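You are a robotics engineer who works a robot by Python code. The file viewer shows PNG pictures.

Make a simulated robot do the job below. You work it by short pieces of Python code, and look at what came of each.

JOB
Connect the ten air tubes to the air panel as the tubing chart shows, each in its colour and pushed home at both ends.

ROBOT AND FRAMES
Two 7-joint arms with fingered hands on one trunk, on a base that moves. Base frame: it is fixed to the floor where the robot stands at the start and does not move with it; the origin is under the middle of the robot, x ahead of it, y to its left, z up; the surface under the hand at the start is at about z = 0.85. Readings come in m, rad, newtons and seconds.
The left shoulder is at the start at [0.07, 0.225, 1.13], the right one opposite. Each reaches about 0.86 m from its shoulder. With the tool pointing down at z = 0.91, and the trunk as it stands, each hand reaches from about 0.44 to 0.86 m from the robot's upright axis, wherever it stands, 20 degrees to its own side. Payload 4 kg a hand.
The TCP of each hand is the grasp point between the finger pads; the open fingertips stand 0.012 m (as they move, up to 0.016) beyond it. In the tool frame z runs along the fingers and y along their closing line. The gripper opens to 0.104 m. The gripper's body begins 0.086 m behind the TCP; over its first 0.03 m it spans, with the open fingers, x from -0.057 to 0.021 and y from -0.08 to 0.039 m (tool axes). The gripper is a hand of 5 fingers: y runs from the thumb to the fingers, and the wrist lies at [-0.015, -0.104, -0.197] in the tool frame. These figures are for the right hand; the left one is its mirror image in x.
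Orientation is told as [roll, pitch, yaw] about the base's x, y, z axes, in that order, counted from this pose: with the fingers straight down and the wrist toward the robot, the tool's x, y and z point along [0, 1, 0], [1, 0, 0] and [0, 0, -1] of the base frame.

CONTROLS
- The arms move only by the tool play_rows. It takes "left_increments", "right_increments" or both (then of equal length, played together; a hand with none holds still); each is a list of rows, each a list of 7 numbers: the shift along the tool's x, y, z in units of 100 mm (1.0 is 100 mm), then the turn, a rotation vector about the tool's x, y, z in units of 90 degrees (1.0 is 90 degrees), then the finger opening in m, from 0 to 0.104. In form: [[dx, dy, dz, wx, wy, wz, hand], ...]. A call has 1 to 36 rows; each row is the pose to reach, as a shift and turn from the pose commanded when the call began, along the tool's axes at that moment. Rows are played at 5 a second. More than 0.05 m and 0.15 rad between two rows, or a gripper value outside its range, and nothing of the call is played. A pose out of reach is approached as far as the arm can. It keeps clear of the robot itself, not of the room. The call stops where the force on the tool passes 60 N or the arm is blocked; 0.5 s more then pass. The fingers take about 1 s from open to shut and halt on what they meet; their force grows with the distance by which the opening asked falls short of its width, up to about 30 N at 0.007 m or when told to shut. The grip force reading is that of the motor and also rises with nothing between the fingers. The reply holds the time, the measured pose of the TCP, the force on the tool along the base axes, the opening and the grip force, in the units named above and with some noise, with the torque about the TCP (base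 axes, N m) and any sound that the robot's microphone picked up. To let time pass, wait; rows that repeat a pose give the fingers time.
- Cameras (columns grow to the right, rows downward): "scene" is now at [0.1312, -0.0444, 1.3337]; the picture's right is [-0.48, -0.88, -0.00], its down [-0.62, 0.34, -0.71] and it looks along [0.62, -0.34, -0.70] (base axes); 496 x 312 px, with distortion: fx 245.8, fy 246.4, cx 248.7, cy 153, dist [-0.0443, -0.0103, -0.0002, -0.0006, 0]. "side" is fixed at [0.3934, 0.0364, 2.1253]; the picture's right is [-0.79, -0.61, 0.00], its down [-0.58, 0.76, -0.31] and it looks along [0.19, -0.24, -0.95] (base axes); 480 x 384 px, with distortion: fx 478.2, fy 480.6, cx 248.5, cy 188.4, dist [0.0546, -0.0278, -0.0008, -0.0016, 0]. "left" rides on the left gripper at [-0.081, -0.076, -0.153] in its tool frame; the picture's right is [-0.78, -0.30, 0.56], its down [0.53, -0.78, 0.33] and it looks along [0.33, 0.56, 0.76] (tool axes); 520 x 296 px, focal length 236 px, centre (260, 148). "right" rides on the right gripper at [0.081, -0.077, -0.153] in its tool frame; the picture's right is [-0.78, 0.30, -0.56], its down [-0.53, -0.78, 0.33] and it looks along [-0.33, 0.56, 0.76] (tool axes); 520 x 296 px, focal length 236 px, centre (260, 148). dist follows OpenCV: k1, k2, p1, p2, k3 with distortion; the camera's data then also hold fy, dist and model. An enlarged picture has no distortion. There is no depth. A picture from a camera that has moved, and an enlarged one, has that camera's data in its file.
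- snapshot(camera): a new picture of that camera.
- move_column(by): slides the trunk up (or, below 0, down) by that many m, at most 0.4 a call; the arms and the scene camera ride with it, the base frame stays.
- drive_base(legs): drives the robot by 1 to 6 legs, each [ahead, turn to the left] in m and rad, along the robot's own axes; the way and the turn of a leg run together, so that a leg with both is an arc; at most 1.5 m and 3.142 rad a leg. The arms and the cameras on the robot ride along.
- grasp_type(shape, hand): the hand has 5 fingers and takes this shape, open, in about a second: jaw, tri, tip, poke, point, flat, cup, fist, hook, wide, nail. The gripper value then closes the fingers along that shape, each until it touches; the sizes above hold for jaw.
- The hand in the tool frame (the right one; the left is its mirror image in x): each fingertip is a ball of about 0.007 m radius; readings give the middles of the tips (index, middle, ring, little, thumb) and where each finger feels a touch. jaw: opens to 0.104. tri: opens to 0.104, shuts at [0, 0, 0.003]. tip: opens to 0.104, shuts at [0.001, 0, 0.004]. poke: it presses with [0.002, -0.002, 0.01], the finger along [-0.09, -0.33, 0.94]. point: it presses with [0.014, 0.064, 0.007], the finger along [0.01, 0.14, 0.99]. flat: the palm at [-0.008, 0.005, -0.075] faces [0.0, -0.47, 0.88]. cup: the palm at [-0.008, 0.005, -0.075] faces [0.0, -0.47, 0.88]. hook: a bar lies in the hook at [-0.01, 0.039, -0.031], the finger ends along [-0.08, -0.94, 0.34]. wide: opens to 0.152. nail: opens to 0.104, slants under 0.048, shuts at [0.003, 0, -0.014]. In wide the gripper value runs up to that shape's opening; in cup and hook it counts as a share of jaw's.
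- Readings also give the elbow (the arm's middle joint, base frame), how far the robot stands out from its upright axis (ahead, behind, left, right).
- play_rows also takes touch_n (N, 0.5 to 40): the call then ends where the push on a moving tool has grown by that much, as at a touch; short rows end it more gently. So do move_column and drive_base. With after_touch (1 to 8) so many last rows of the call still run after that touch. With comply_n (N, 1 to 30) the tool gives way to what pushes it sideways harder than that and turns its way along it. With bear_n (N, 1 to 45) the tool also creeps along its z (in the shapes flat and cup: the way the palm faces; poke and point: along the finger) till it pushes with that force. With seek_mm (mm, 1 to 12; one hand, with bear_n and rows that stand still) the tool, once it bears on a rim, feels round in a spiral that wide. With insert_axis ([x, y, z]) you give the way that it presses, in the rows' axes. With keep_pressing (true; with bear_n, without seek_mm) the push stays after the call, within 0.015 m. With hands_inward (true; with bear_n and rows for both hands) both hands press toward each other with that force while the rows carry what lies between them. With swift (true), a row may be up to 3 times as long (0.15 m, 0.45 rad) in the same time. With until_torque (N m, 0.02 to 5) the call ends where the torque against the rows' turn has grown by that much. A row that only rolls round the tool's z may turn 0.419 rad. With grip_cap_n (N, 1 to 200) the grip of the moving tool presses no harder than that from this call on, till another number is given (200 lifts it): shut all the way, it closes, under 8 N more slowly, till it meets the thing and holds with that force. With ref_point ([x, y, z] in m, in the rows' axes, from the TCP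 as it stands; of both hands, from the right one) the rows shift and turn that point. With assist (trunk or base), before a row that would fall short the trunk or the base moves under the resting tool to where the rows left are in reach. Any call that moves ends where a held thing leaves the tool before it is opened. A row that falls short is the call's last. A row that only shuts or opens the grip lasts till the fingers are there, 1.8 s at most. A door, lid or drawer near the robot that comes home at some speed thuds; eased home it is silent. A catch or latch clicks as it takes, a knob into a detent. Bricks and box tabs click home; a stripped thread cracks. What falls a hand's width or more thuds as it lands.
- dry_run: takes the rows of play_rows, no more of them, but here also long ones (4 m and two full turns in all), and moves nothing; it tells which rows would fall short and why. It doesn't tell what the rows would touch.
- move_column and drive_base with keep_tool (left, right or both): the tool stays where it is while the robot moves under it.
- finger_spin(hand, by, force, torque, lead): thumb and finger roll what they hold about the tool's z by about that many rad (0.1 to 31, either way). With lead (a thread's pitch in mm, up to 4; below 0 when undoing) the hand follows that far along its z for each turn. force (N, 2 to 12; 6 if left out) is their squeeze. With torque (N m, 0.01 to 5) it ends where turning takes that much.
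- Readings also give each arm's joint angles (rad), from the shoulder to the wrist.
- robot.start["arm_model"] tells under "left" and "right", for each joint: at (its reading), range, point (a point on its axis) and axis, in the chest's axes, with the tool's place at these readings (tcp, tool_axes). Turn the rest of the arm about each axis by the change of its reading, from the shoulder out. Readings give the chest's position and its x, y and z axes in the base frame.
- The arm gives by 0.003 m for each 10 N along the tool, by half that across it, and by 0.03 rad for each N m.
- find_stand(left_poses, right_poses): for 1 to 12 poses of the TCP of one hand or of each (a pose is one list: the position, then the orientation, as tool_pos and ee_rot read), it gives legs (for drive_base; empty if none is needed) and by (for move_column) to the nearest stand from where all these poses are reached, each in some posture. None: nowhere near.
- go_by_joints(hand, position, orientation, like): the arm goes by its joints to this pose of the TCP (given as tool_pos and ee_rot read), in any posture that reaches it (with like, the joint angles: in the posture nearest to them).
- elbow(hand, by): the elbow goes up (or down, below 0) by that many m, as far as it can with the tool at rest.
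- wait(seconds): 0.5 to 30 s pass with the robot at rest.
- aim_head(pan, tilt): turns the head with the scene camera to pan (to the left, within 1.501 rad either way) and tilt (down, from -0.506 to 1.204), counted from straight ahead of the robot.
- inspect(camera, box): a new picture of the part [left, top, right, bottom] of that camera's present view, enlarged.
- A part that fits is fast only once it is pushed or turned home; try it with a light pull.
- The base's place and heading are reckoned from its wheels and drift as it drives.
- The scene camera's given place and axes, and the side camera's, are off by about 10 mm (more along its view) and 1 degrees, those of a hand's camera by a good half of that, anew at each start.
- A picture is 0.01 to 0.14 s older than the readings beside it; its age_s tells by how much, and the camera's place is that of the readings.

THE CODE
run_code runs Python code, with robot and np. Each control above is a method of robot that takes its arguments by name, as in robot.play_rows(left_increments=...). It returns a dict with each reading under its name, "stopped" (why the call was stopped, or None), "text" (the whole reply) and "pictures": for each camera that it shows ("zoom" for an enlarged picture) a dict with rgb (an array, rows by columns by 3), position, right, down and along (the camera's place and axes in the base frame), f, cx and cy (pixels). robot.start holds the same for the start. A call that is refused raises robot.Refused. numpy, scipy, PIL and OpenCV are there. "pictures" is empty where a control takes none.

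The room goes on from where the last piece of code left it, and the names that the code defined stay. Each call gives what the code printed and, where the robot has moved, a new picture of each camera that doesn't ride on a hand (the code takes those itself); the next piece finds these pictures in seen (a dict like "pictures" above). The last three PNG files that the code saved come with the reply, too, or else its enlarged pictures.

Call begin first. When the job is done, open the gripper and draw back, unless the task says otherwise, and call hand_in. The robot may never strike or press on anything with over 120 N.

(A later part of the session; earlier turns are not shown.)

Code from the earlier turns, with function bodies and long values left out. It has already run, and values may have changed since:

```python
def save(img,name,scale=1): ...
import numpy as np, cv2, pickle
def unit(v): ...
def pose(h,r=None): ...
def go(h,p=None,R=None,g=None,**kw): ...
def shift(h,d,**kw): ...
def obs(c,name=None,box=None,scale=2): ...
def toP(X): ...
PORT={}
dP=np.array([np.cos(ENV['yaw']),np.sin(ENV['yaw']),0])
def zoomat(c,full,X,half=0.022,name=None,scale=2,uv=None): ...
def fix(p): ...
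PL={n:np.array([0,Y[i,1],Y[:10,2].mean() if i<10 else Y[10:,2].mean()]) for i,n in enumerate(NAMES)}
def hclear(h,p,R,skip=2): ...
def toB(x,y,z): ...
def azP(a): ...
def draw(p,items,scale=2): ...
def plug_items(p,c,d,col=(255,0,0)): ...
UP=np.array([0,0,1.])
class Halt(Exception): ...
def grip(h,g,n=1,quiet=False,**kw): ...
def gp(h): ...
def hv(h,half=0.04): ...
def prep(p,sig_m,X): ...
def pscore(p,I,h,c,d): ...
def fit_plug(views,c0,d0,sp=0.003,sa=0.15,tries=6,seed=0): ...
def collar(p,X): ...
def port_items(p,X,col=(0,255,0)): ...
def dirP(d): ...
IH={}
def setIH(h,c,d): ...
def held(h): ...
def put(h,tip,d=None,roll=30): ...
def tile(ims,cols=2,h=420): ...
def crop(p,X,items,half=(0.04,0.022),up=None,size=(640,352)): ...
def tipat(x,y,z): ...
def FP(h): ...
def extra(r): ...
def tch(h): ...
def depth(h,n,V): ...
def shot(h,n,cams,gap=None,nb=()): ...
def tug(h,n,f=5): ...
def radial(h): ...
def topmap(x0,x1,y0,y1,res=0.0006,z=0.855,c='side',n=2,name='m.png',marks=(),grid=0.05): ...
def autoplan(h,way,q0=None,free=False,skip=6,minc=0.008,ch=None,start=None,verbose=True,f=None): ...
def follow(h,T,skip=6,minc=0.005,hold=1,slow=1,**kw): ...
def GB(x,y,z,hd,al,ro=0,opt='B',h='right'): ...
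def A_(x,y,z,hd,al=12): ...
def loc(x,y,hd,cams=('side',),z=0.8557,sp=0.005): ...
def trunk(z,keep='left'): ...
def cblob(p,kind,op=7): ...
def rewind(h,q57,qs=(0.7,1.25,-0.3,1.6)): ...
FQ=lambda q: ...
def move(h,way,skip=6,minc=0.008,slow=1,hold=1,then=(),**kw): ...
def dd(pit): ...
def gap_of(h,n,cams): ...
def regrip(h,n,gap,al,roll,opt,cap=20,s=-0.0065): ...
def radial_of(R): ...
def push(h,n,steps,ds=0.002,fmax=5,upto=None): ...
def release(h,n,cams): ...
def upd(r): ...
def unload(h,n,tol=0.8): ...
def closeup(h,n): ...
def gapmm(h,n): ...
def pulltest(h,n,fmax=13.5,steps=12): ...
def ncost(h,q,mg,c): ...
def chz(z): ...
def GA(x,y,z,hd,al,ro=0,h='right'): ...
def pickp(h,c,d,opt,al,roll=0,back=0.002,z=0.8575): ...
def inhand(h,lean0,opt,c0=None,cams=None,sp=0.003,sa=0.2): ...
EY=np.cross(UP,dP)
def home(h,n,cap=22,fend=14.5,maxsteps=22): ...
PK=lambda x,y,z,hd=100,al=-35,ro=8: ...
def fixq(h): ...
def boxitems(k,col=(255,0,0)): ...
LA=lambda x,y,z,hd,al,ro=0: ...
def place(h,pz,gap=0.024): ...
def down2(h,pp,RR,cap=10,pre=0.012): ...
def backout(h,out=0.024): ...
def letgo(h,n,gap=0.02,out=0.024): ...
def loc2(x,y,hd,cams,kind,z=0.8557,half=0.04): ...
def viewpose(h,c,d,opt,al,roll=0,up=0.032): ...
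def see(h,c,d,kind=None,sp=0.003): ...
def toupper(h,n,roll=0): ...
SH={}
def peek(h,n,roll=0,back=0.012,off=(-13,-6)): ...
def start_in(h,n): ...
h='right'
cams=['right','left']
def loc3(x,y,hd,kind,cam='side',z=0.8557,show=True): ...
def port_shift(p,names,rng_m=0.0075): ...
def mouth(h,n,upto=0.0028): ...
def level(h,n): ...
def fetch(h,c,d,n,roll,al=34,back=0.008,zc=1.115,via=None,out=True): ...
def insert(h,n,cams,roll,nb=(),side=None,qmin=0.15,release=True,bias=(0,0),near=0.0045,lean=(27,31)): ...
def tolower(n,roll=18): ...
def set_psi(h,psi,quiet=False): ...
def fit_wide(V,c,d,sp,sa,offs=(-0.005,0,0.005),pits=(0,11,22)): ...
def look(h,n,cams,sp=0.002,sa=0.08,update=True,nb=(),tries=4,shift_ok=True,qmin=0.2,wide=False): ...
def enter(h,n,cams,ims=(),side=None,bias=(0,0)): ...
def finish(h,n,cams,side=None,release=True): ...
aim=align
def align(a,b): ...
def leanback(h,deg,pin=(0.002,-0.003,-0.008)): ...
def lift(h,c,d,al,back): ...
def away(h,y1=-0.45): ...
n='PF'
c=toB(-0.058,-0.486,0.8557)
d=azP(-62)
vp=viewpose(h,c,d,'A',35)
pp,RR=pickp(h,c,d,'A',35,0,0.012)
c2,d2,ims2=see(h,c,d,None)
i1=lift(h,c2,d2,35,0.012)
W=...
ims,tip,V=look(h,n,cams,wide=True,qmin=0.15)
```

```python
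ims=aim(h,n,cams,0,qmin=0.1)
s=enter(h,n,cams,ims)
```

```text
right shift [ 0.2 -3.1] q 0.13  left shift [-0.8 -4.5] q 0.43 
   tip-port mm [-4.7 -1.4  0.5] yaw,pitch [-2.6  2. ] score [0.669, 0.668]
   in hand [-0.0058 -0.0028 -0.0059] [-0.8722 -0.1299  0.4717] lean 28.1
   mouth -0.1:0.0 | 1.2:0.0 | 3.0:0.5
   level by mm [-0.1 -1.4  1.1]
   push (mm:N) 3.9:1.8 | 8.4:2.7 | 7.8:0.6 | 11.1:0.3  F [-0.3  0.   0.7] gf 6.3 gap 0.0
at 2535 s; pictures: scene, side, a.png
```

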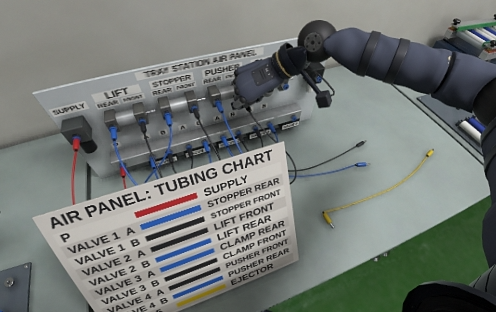

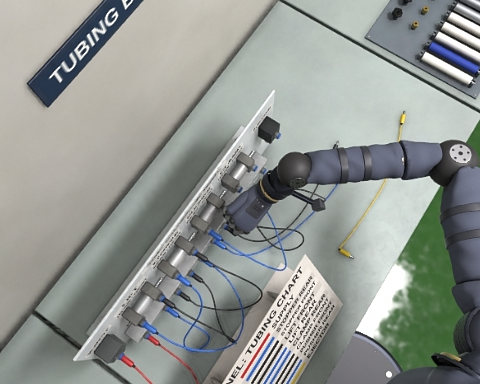

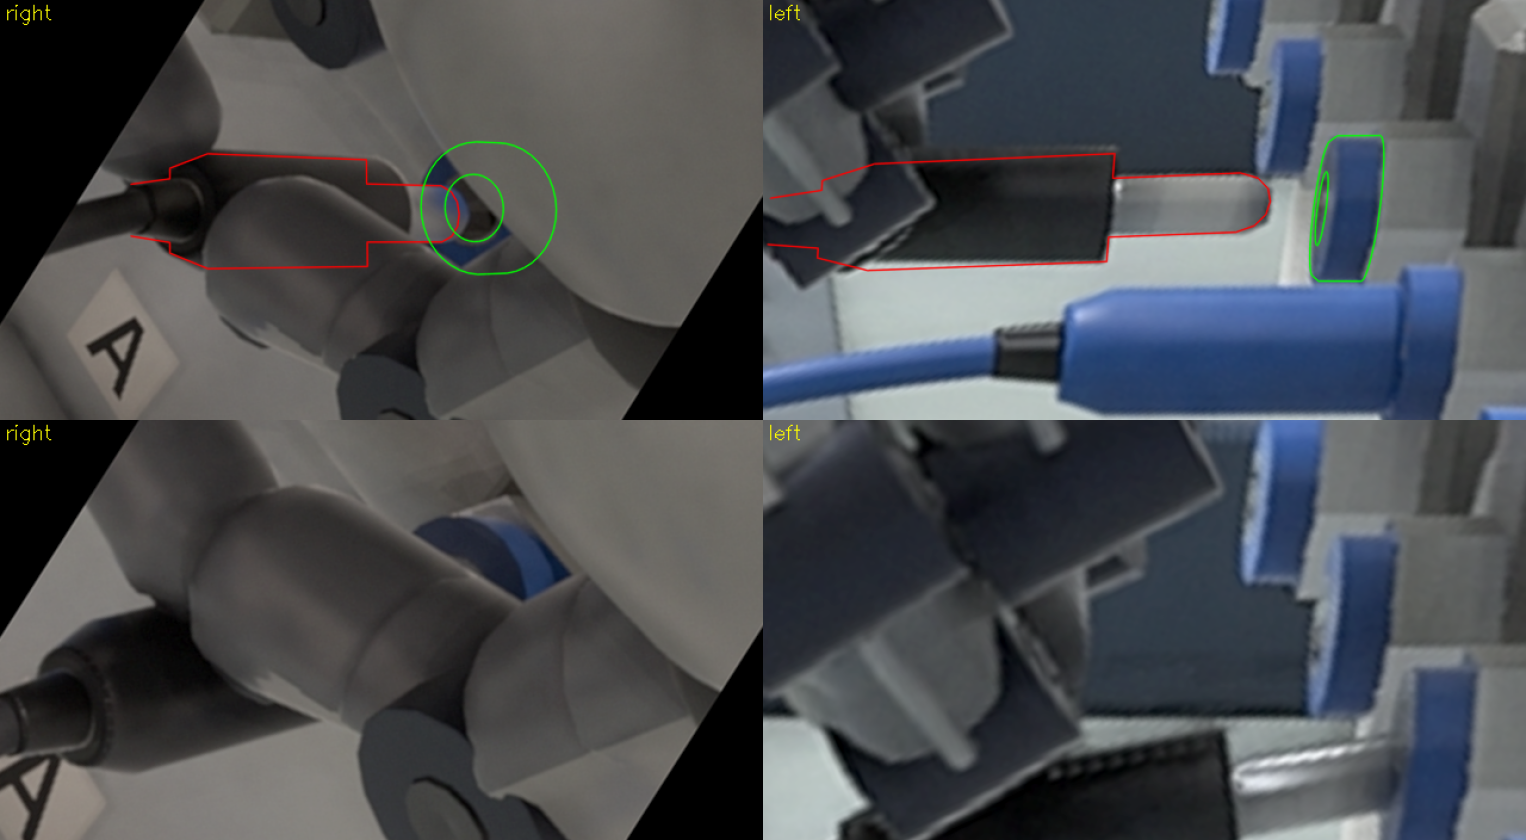

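```python
SH.clear(); SH['right']=np.array([0.2,-3.1]); SH['left']=np.array([-0.8,-4.5])
IH0=IH[h]; d0=dd(10); setIH(h,PORT[n]+dP*0.003-d0*0.029,d0)
ims,tip,V=look(h,n,cams,sp=0.0015,sa=0.06,qmin=0.15)
save(tile(ims+[draw(hv(h,0.04),[],1)]),'a.png'); print(toP(pose(h)[0]+pose(h)[1]@np.array([0.003,-0.002,-0.011]))[0]-PL[n])
```

```text
in hand [ 0.0043 -0.0017 -0.0037] [-0.9347 -0.0844  0.3453] lean 20.2
    right shift [ 1.  -2.2] q 0.16  left shift [-0.8 -4.4] q 0.39 
   tip-port mm [ 3.5 -1.5  0.3] yaw,pitch [-0.5 12.7] score [0.53, 0.482]
   in hand [ 0.0043 -0.003  -0.0024] [-0.9494 -0.0923  0.3002] lean 17.5
[-0.0281 -0.0005  0.002 ]
at 2535 s; pictures: a.png
```

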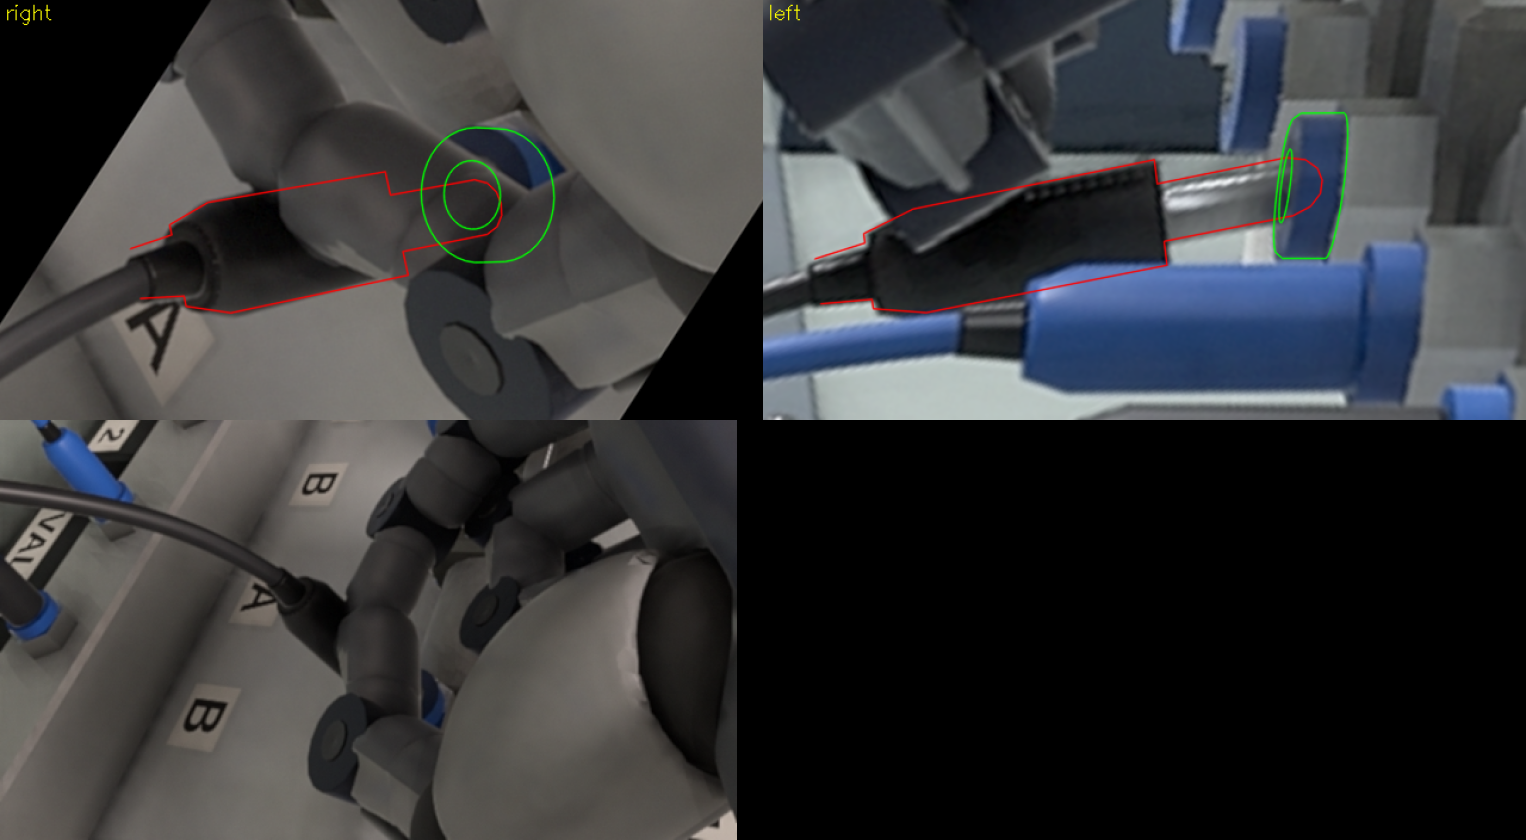

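```python
p,R=pose(h); cn=IH[h][0].copy(); cn[1]=-0.0025; cw=np.array([-0.0005,-0.003,-0.0108]); dl=R@(cn-cw); print((np.array([dl@dP,dl@EY,dl[2]])*1000).round(1),hclear(h,p+dl,R,2))
grip(h,0.022,n=3,quiet=True,grip_cap_n=7)
go(h,p+dl,R,step=0.004,hold=1,quiet=True)
i0=shot(h,n,cams)
r=grip(h,0.0,n=8,grip_cap_n=7); print(FP(h).round(1))
IH[h]=(cw,IH[h][1])
ims,tip,V=look(h,n,cams,sp=0.0015,sa=0.06,qmin=0.15)
save(tile(i0+ims),'a.png')
```

```text
[ 0.1  0.5 -9.6] (0.015, 'plugPR', 4)
t=2539.7 right p=[ 0.5867 -0.1635  1.0448] e=[-0.529  0.     1.725] F=[ 0.3 -0.3  0.8] gap=0.006 gf=6.9
   right_touch: [[0.0052, 0.0037, -0.012], -, -, -, [0.0033, -0.0079, -0.0137]]
[ 0.3 -0.1  0.2]
    right shift [-4.7 -7.2] q 0.13  left shift [-2.5  7.4] q 0.38 
   tip-port mm [ 2.6 -0.7  0.3] yaw,pitch [ 0.5 11.9] score [0.612, 0.612]
   in hand [-0.0019 -0.0032 -0.0119] [-0.9465 -0.0753  0.3139] lean 18.3
at 2540 s; pictures: scene, side, a.png
```

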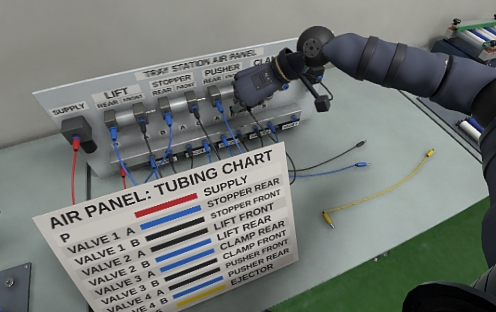

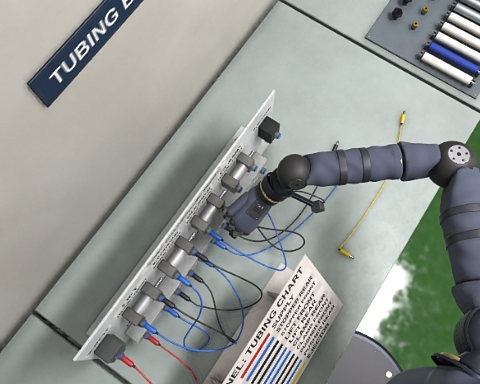

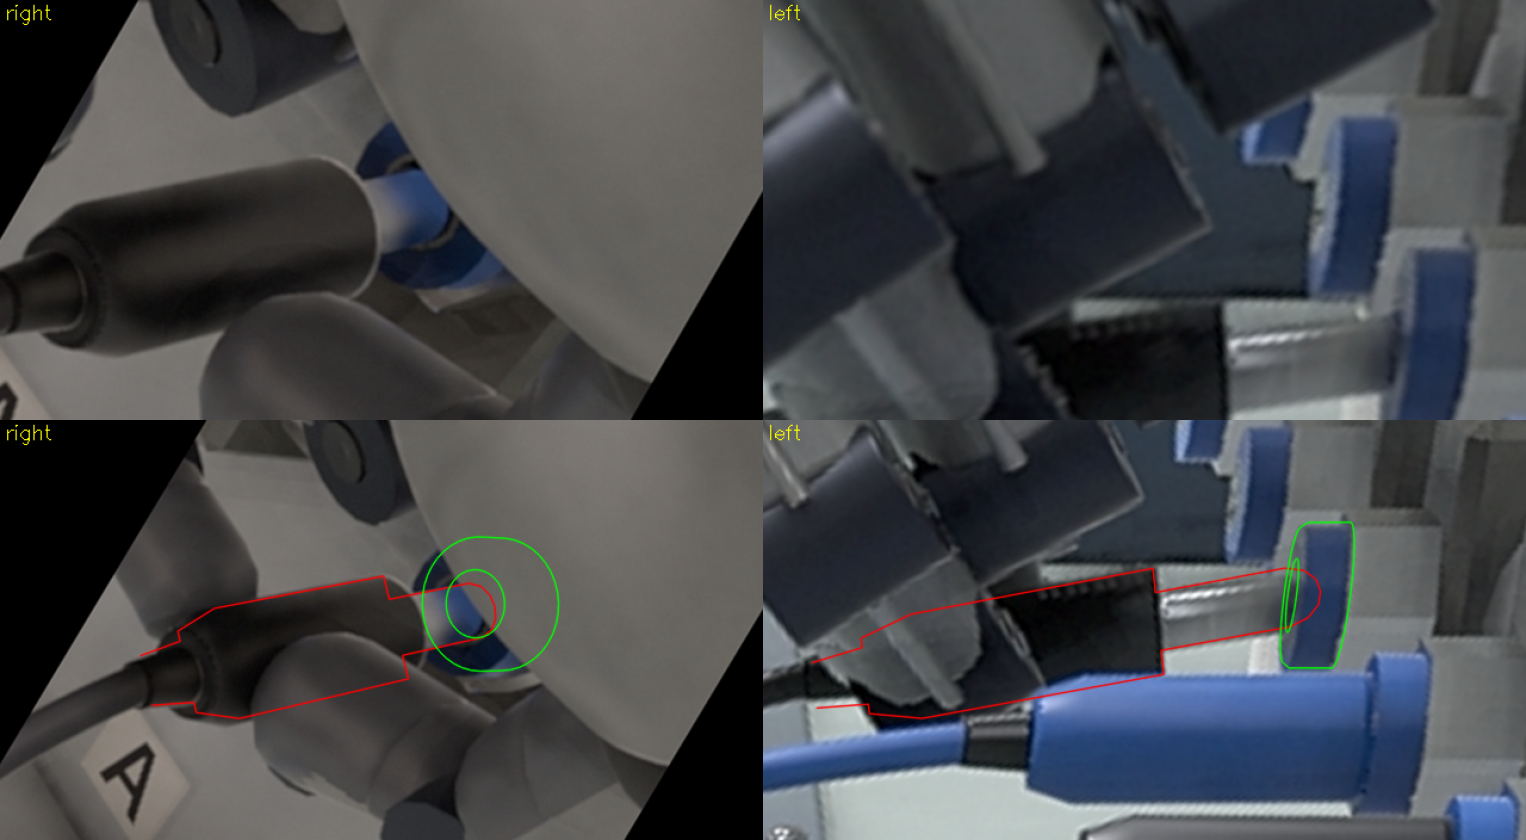

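```python
p,R=pose(h); c,d=held(h); X=c+d*0.027; Q=align(d,dP); R1=Q@R; p1=X+Q@(p-X)+dP*0.0008; print(hclear(h,p1+dP*0.013,R1,2))
go(h,p1,R1,step=0.002,rstep=0.04,hold=2,quiet=True); print(FP(h).round(1))
i0=shot(h,n,[h])
s=push(h,n,4,0.0018,fmax=5.0,upto=0.008)
ims,tip,V=look(h,n,cams,sp=0.0015,sa=0.06,qmin=0.15,update=False)
save(tile(ims+i0),'a.png')
```

```text
(0.009, 'uports', 3)
[-0.9 -0.7  0.2]
   push (mm:N) 6.5:2.8 | 7.5:3.6 | 8.8:2.9  F [-2.9 -0.  -0.5] gf 7.6 gap 0.0051
    right shift [-1.4 -5.8] q 0.16  left shift [-1.3 -4.4] q 0.35 
   tip-port mm [6.9 1.3 0. ] yaw,pitch [0.5 0.3] score [0.576, 0.57]
at 2544 s; pictures: scene, side, a.png
```

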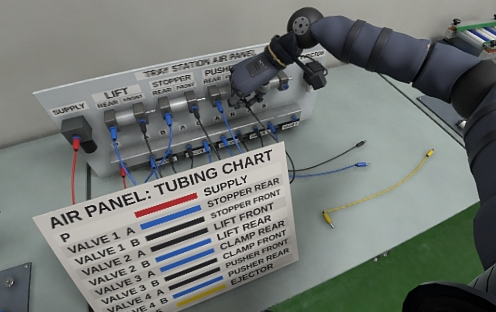

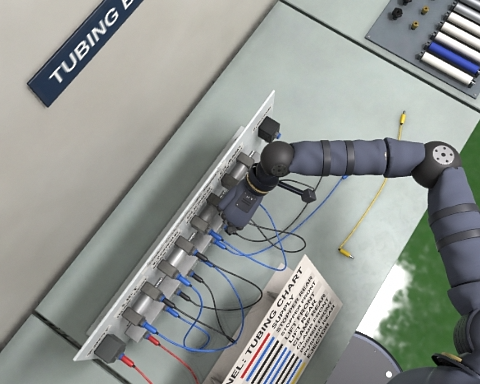

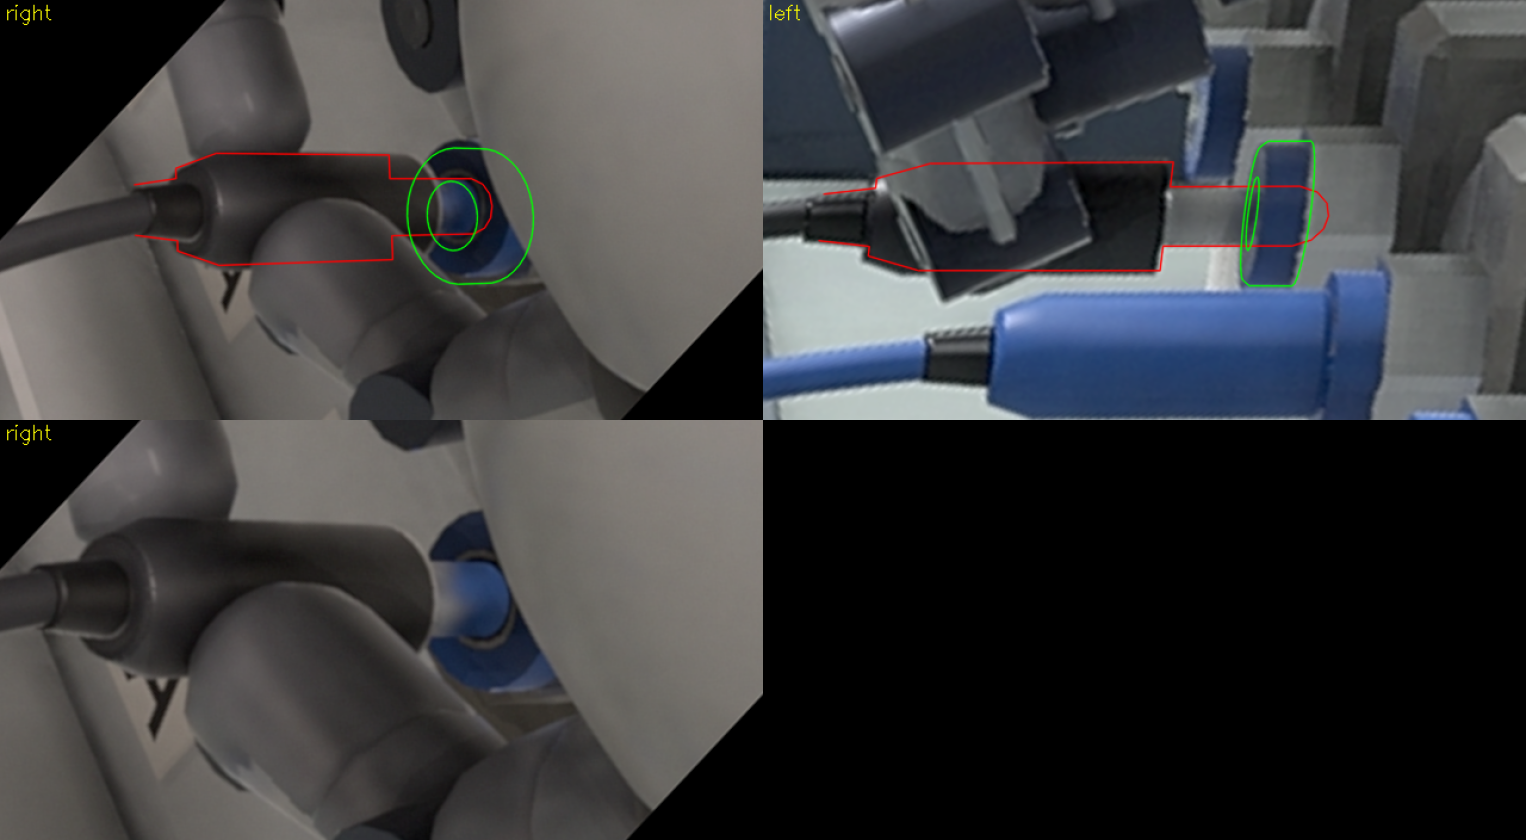

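```python
s=finish(h,n,cams)
if s:
    away(h); topmap(-0.43,0.1,-0.7,0.1,name='b.png')
```

```text
** 2550.7 heard: snap
   home (mm:N) 10.4:3.5 | 11.4:5.5 | 12.6:7.6 | 12.7:8.6 | 13.9:11.6 | 16.4:9.1* | 19.1:9.4* | 19.2:12.1* | 19.5:16.1*  F [-16.1   0.7  -1.1] gf 22.2 gap 0.0042
   unloaded [-0.7  2.  -0.6]
t=2560.7 right p=[ 0.5864 -0.1644  1.0732] e=[-0.325 -0.017  1.712] F=[-0.3 -0.3  0.1] gap=0.0207 gf=0.1
   q [ 1.447  0.852 -1.449  1.548  1.963 -1.028 -1.258] psi 94 (0.027, 'plugPF', 2)
   SNAP ['1A', '1B', '2A', '2B', '3A', '3B', '4A', '4B', 'LF', 'LR', 'P', 'PF', 'PR', 'SF', 'SR', 'SUP']
   plan 21 rows cost 0.9 min margin 0.30 min arm clear 0.133 psi [94, 82, 82, 82, 82, 82, 82, 82, 82, 82, 82] 
     q0 [ 1.45  0.85 -1.45  1.55  1.96 -1.03 -1.26] q1 [ 1.63  1.21 -1.76  0.78  2.36 -0.95 -1.82]
t=2568.4 right p=[ 0.6095 -0.6453  1.0899] e=[-0.553 -0.001  0.941] F=[-0.1  0.1  0.2] gap=0.0203 gf=0.1
   q [ 1.75  1.21 -1.97  0.79  2.48 -0.93 -1.85] psi 77 (0.161, 'plate', 4)
at 2568 s; pictures: scene, side, a.png, b.png
```

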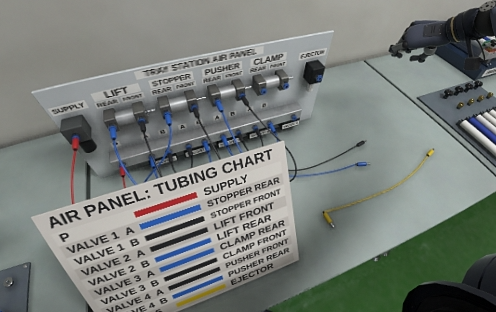

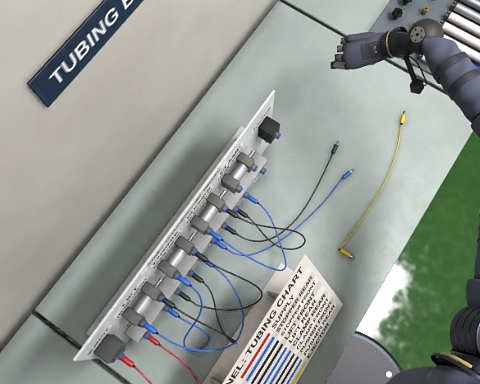

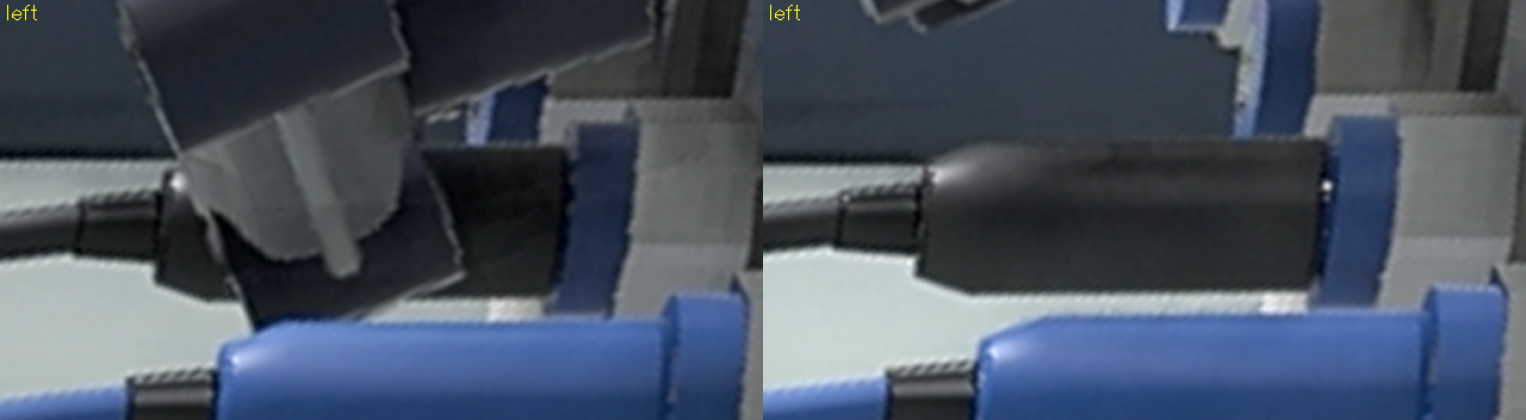

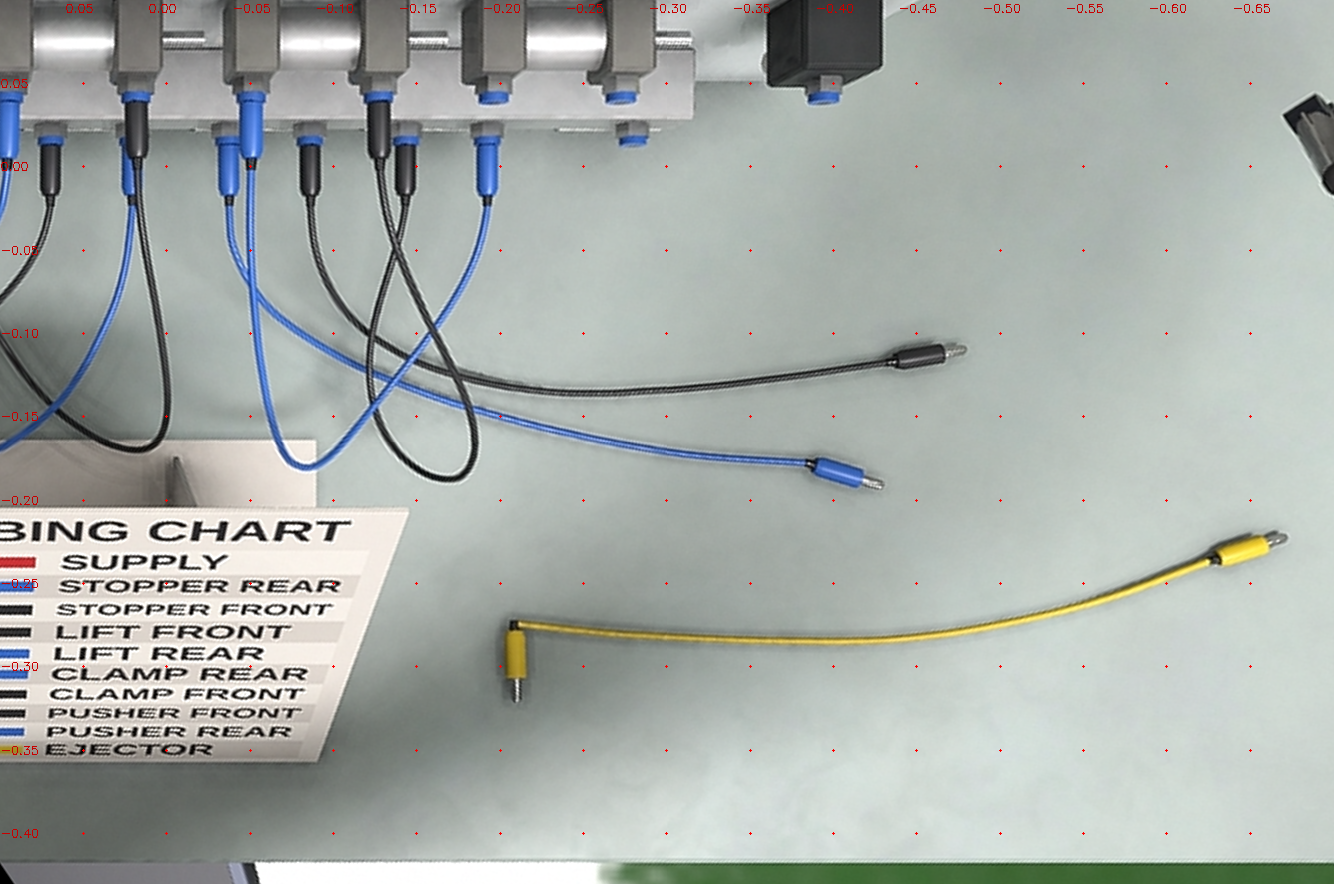

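```python
n='CR'
c,d,i0=loc3(-0.183,-0.402,-108,'blue')
d1=azP(dirP(d)[0]+6)
vp=viewpose(h,c,d1,'A',35); pp,RR=pickp(h,c,d1,'A',35,0,0.012); grip(h,0.024,n=1,quiet=True)
W=[GA(-0.175,-0.385,0.905,-92,37,0),GA(-0.13,-0.375,0.98,-50,39,0),GA(-0.085,-0.32,1.045,-15,39,0),GA(-0.068,-0.23,1.07,-3,37,0),GA(-0.062,-0.175,1.072,0,33,0),put(h,PORT[n]-dP*0.014,dP,0)]
move(h,[(pp+UP*0.12,RR),vp],skip=2,minc=0.001,then=[(pp+UP*0.012,RR),(pp,RR)]+W)
c2,d2,ims2=see(h,c,d,'blue'); print(toP(c2),dirP(d2))
save(tile(i0+ims2),'a.png')
```

```text
sleeve at [-0.1835 -0.4022  0.8557] heading -106.6 size [11.7 28.6]
   plan 40 rows cost 6.9 min margin 0.42 min arm clear 0.136 psi [82, 97, 97, 90, 90, 90, 90, 97, 97, 97] 
     q0 [ 1.65  1.22 -1.77  0.79  2.36 -0.96 -1.81] q1 [ 1.31  0.97 -1.31  1.57  1.94 -1.1  -1.36]
t=2582.9 right p=[ 0.4307 -0.4905  0.8795] e=[-0.611  0.006 -0.114] F=[ 0.3 -0.2  0.6] gap=0.0238 gf=0.0
   q [-0.    1.21 -0.53  1.99  0.1  -1.23  0.8 ] psi 91 (0.034, 'table', 2)
   blob [-0.1837 -0.4026  0.8557]
   plug at [-0.1815 -0.3978  0.8557] heading -107.4 score 0.61
[[-0.183  -0.3975  0.8557]] [-107.4    0. ]
at 2583 s; pictures: scene, side, a.png
```

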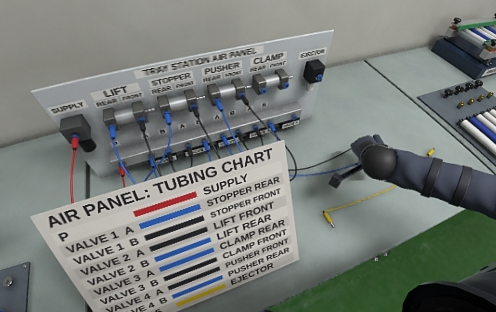

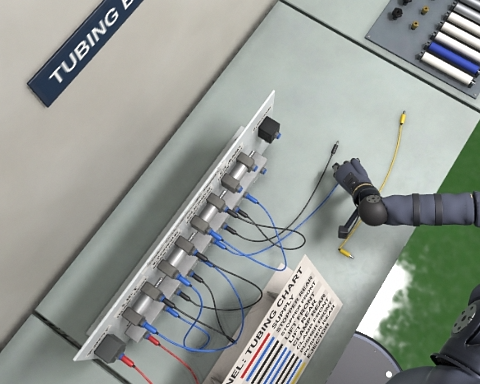

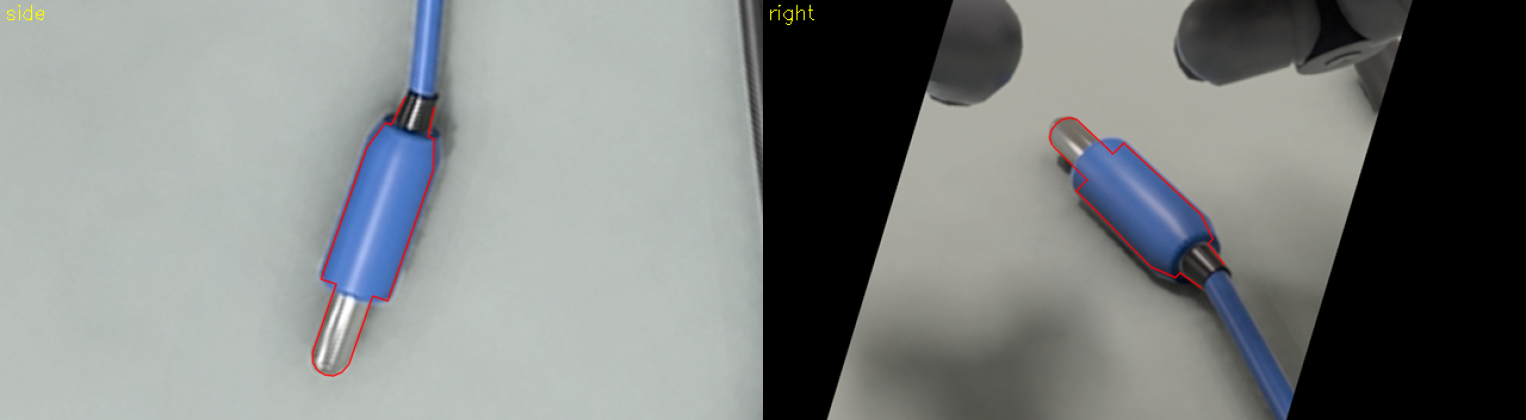

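```python
def enter(h,n,cams,ims=(),side=None,bias=(0,0),cap=10):
    side=side or cams[1:2]; ims=list(ims)
    c,d=held(h); shift(h,PORT[n]-dP*0.002+EY*bias[0]+UP*bias[1]-(c+d*0.029),step=0.004,hold=3,quiet=True)
    if not mouth(h,n):
        i1=shot(h,n,cams); shift(h,-dP*0.004,step=0.003,hold=2,quiet=True); save(tile(ims+i1),'a.png'); raise Halt('met the collar')
    level(h,n)
    if cap!=10: grip(h,0.0,n=4,grip_cap_n=cap,quiet=True)
    s=push(h,n,5,0.002,fmax=5.0,upto=0.008)
    save(tile(ims+shot(h,n,cams)),'a.png'); return s
i1=lift(h,c2,unit(d2*0.6+d1*0.4),35,0.0095); IH[h]=(np.array([-0.004,-0.003,-0.008]),unit([-0.86,-0.04,0.51]))
save(tile(i1),'a.png')
```

```text
t=2587.4 right p=[ 0.4485 -0.4897  0.8484] e=[-0.607  0.006 -0.189] F=[-0.5  0.5  0.1] gap=0.0243 gf=0.1
   right_touch: [[0.0062, 0.0153, -0.0062], -, -, -, -]
   stopped in row 8 (right hand): the force on the tool changed by as much as was asked; the commanded pose now lies on the row's line, as far along as the tool got
   off the wanted place mm (panel) [ 0.1 -0.1  0.4]
t=2593.0 right p=[ 0.4475 -0.49    0.8585] e=[-0.609  0.004 -0.192] F=[ 0.   1.1 -0.6] gap=0.0055 gf=4.8
   right_touch: [[0.0025, 0.0035, -0.0112], -, -, -, [0.0029, -0.0075, -0.0135]]
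at 2593 s; pictures: scene, side, a.png
```

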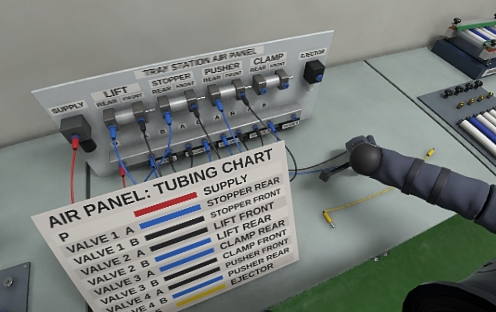

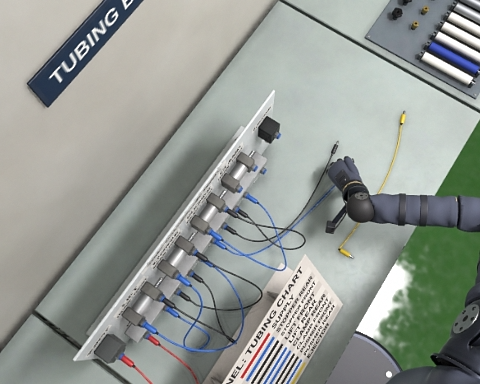

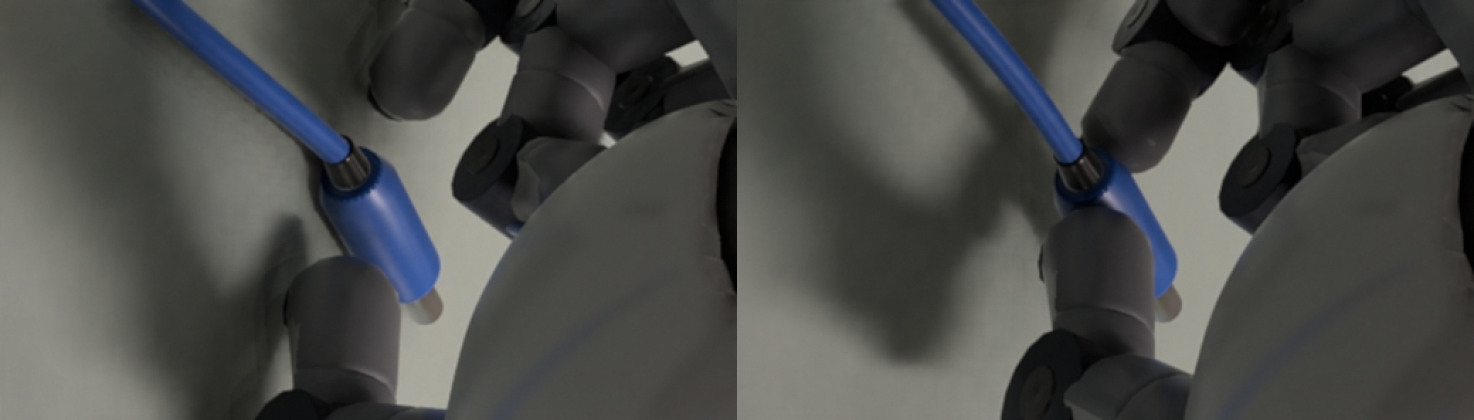

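```python
IH[h]=(np.array([-0.005,-0.003,-0.007]),unit([-0.855,-0.06,0.51]))
W=W[:-1]+[put(h,PORT[n]-dP*0.014,dP,0)]
move(h,W,skip=2,slow=1.1,minc=0.002,then=[put(h,PORT[n]+dP*0.016,dP,0)])
SH.clear(); ims,tip,V=look(h,n,cams,wide=True,qmin=0.1)
save(tile(ims),'a.png')
```

```text
plan 26 rows cost 3.3 min margin 0.30 min arm clear 0.145 psi [97, 90, 90, 90, 90, 90, 90, 97, 97, 97, 97, 97, 97] 
     q0 [ 0.09  1.09 -0.58  1.87  0.07 -1.27  0.78] q1 [ 1.26  1.   -1.29  1.62  1.88 -0.91 -1.45]
t=2606.2 right p=[ 0.5685 -0.2237  1.0535] e=[-0.541  0.002  1.699] F=[-0.4 -0.9 -0.5] gap=0.0048 gf=5.1
   right_touch: [[0.0002, 0.0038, -0.0078], -, -, -, [0.0005, -0.0091, -0.0069]]
   q [ 1.12  1.06 -1.13  1.74  1.79 -0.94 -1.39] psi 101 (0.025, 'plugPF', 2)
    right shift [-0.5 -3.8] q 0.27  left shift [-1.7 -2.7] q 0.38 
   tip-port mm [-17.7  -2.2  -4.5] yaw,pitch [ 1.3 -4.8] score [0.297, 0.296]
   in hand [-0.0007 -0.0049 -0.0068] [-0.8102 -0.036   0.585 ] lean 35.8
at 2606 s; pictures: scene, side, a.png
```

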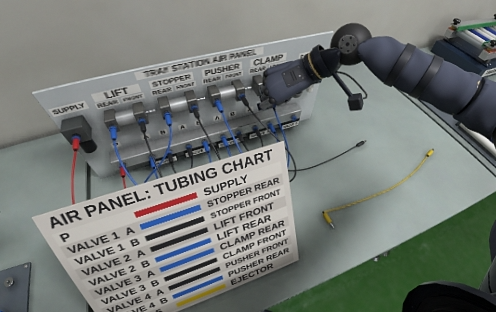

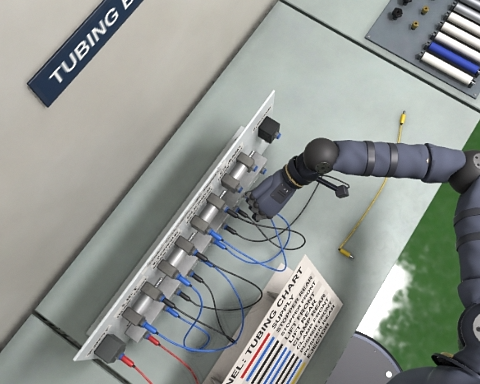

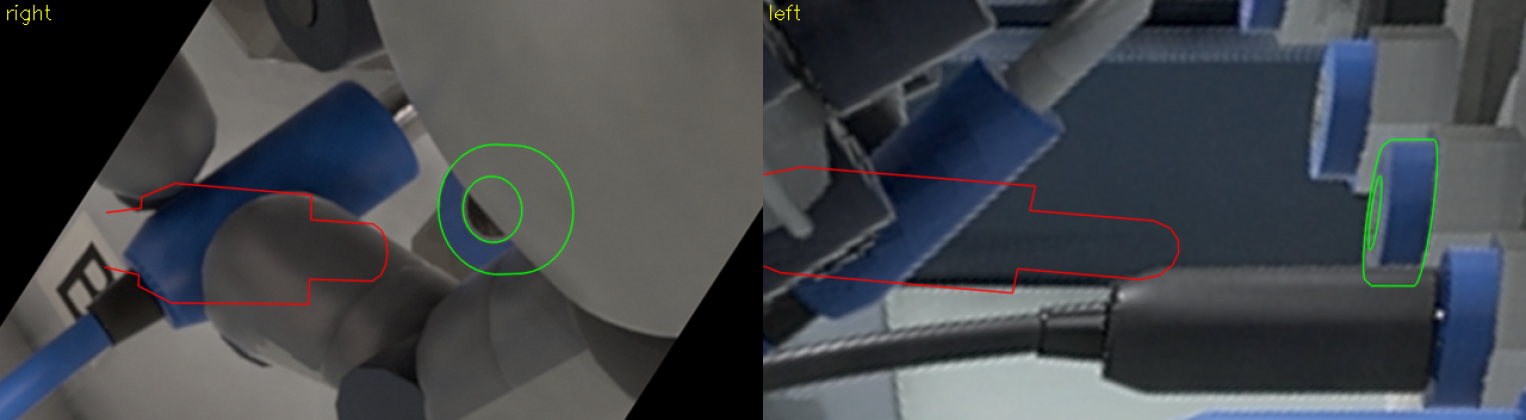

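```python
p,R=pose(h); pin=p+R@np.array([0.001,-0.003,-0.008]); d0=dd(46); setIH(h,pin+d0*0.007,d0)
ims,tip,V=look(h,n,cams,wide=True,qmin=0.1)
save(tile(ims),'a.png')
for roll in (0,10,20):
  for x in (0.003,0.009):
    print(roll,x,[ (p_,hclear(h,*put(h,PORT[n]+dP*x,dd(p_),roll),2)) for p_ in (0,5,10,15,20)])
```

```text
in hand [-0.0058 -0.0033 -0.0098] [-0.9648 -0.043  -0.2594] lean -15.0
    right shift [-0.5 -3.8] q 0.27  left shift [-1.7 -2.7] q 0.40 
   tip-port mm [-24.9  -0.1  23.4] yaw,pitch [ 5.4 48.5] score [0.671, 0.634]
   in hand [-0.0048 -0.0041 -0.0087] [-0.9534  0.021  -0.3011] lean -17.5
0 0.003 [(0, (-0.003, 'plate', 18)), (5, (0.003, 'upper', 14)), (10, (0.004, 'upper', 14)), (15, (0.005, 'uports', 12)), (20, (0.005, 'uports', 12))]
0 0.009 [(0, (-0.009, 'plate', 18)), (5, (-0.002, 'upper', 12)), (10, (-0.0, 'upper', 12)), (15, (0.001, 'upper', 12)), (20, (0.003, 'upper', 12))]
10 0.003 [(0, (-0.003, 'plate', 18)), (5, (0.004, 'plate', 18)), (10, (0.006, 'upper', 13)), (15, (0.007, 'uports', 11)), (20, (0.007, 'uports', 11))]
10 0.009 [(0, (-0.009, 'plate', 18)), (5, (-0.002, 'plate', 18)), (10, (0.002, 'upper', 11)), (15, (0.004, 'upper', 11)), (20, (0.005, 'upper', 11))]
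20 0.003 [(0, (-0.009, 'plate', 20)), (5, (0.001, 'plate', 20)), (10, (0.005, 'upper', 13)), (15, (0.006, 'upper', 13)), (20, (0.007, 'uports', 11))]
20 0.009 [(0, (-0.015, 'plate', 20)), (5, (-0.005, 'plate', 20)), (10, (0.002, 'upper', 11)), (15, (0.004, 'upper', 11)), (20, (0.005, 'upper', 11))]
at 2606 s; pictures: a.png
```

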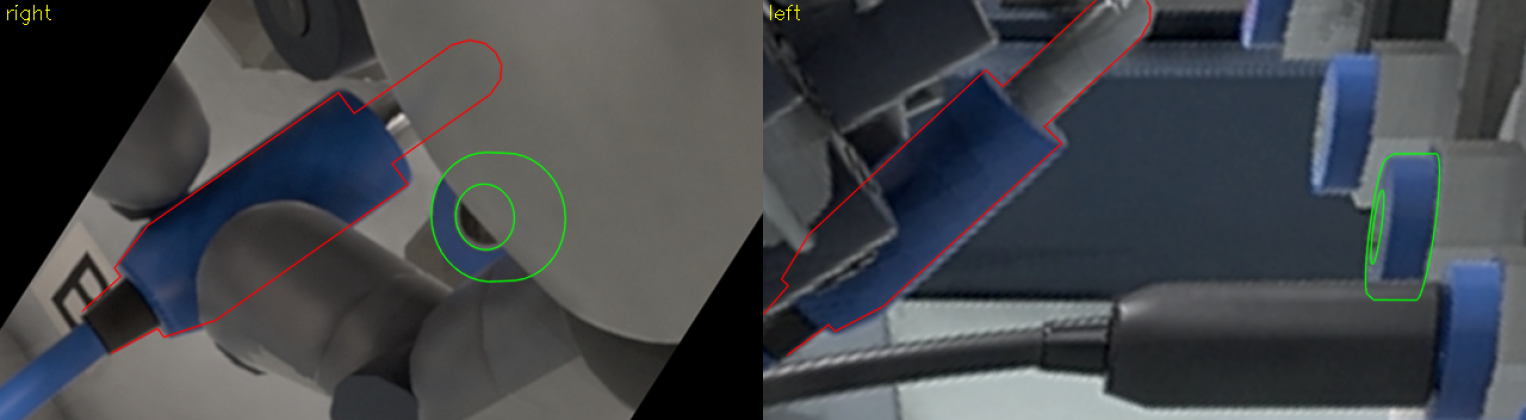

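```python
SH.clear(); SH['right']=np.array([-0.3,-3.5]); SH['left']=np.array([-1.7,-2.7])
tgt=put(h,PORT[n]-dP*0.008+UP*0.0005,dd(20),0); print(hclear(h,*tgt,2))
p,R=pose(h)
move(h,[tgt],skip=2,slow=1.2,minc=0.002,hold=2,then=[put(h,PORT[n]+dP*0.003,dd(20),0)])
ims,tip,V=look(h,n,cams,wide=True,qmin=0.1)
save(tile(ims+[draw(hv(h,0.06),[],1)]),'a.png')
```

```text
(0.011, 'uports', 12)
   plan 7 rows cost 0.9 min margin 0.30 min arm clear 0.088 psi [100, 97, 97, 97, 97, 97, 97] 
     q0 [ 1.12  1.06 -1.13  1.74  1.79 -0.94 -1.39] q1 [ 1.37  0.8  -1.36  1.28  2.02 -1.31 -1.25]
t=2607.7 right p=[ 0.5744 -0.221   1.0423] e=[-0.04  -0.01   1.625] F=[-0.7  0.2 -1.1] gap=0.0048 gf=4.3
   right_touch: [[0.0002, 0.0025, -0.0087], -, -, -, [0.0005, -0.0091, -0.0066]]
   q [ 1.29  0.81 -1.23  1.33  1.94 -1.36 -1.2 ] psi 103 (0.01, 'uports', 12)
    right shift [-2.5 -4.7] q 0.00  left shift [-2.5 -2.8] q 0.29 
   tip-port mm [-7.3  0.4  1.5] yaw,pitch [ 0.5 21.9] score [0.597, 0.597]
   in hand [-0.0041 -0.0042 -0.01  ] [-0.9416  0.0249 -0.3359] lean -19.6
at 2608 s; pictures: scene, side, a.png
```

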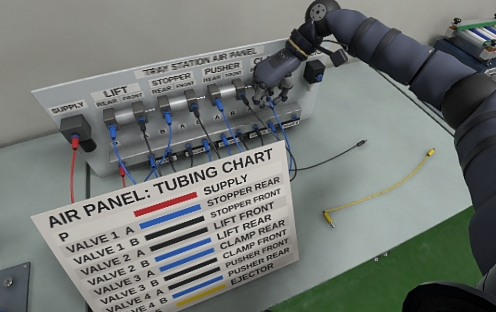

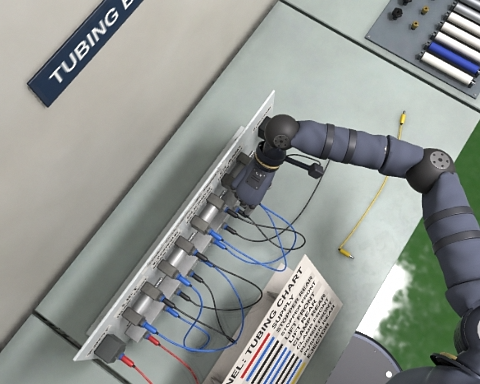

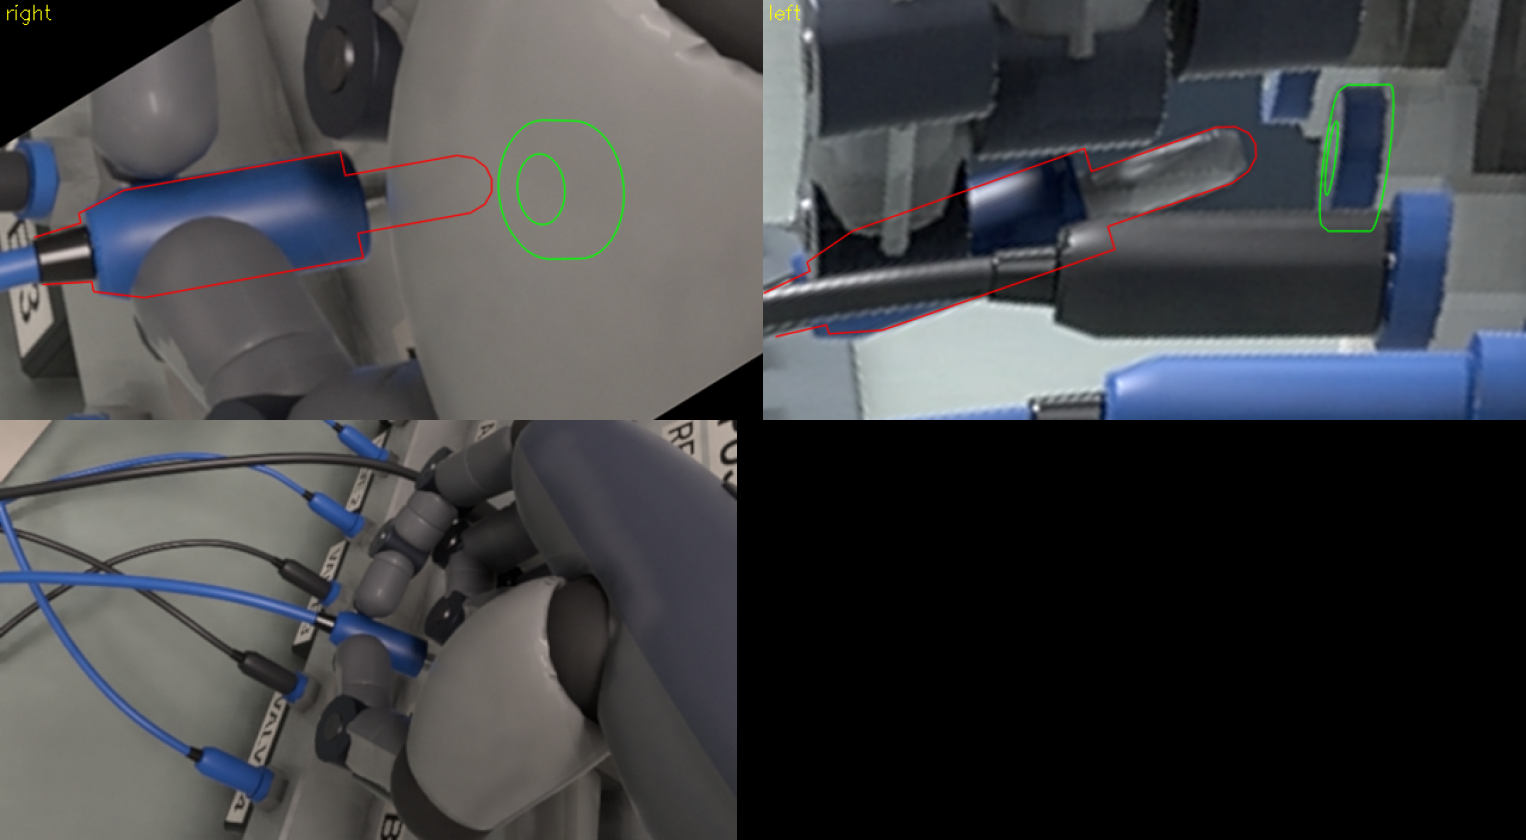

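```python
c,d=held(h); X=PORT[n]-dP*0.012
v=fix(zoomat('scene',fix(obs('scene')),X,0.04)); w,s_,q=port_shift(v,['CF','PF']); print(s_,q)
save(tile([crop(w,X,plug_items(w,c,d)+port_items(w,PORT[n])+port_items(w,PORT['CF'])+port_items(w,PORT['PF']),half=(0.08,0.06)),crop(w,X,[],half=(0.08,0.06))]),'a.png')
```

```text
[-0.1198 -0.9546] 0.18832716345787048
at 2608 s; pictures: a.png
```

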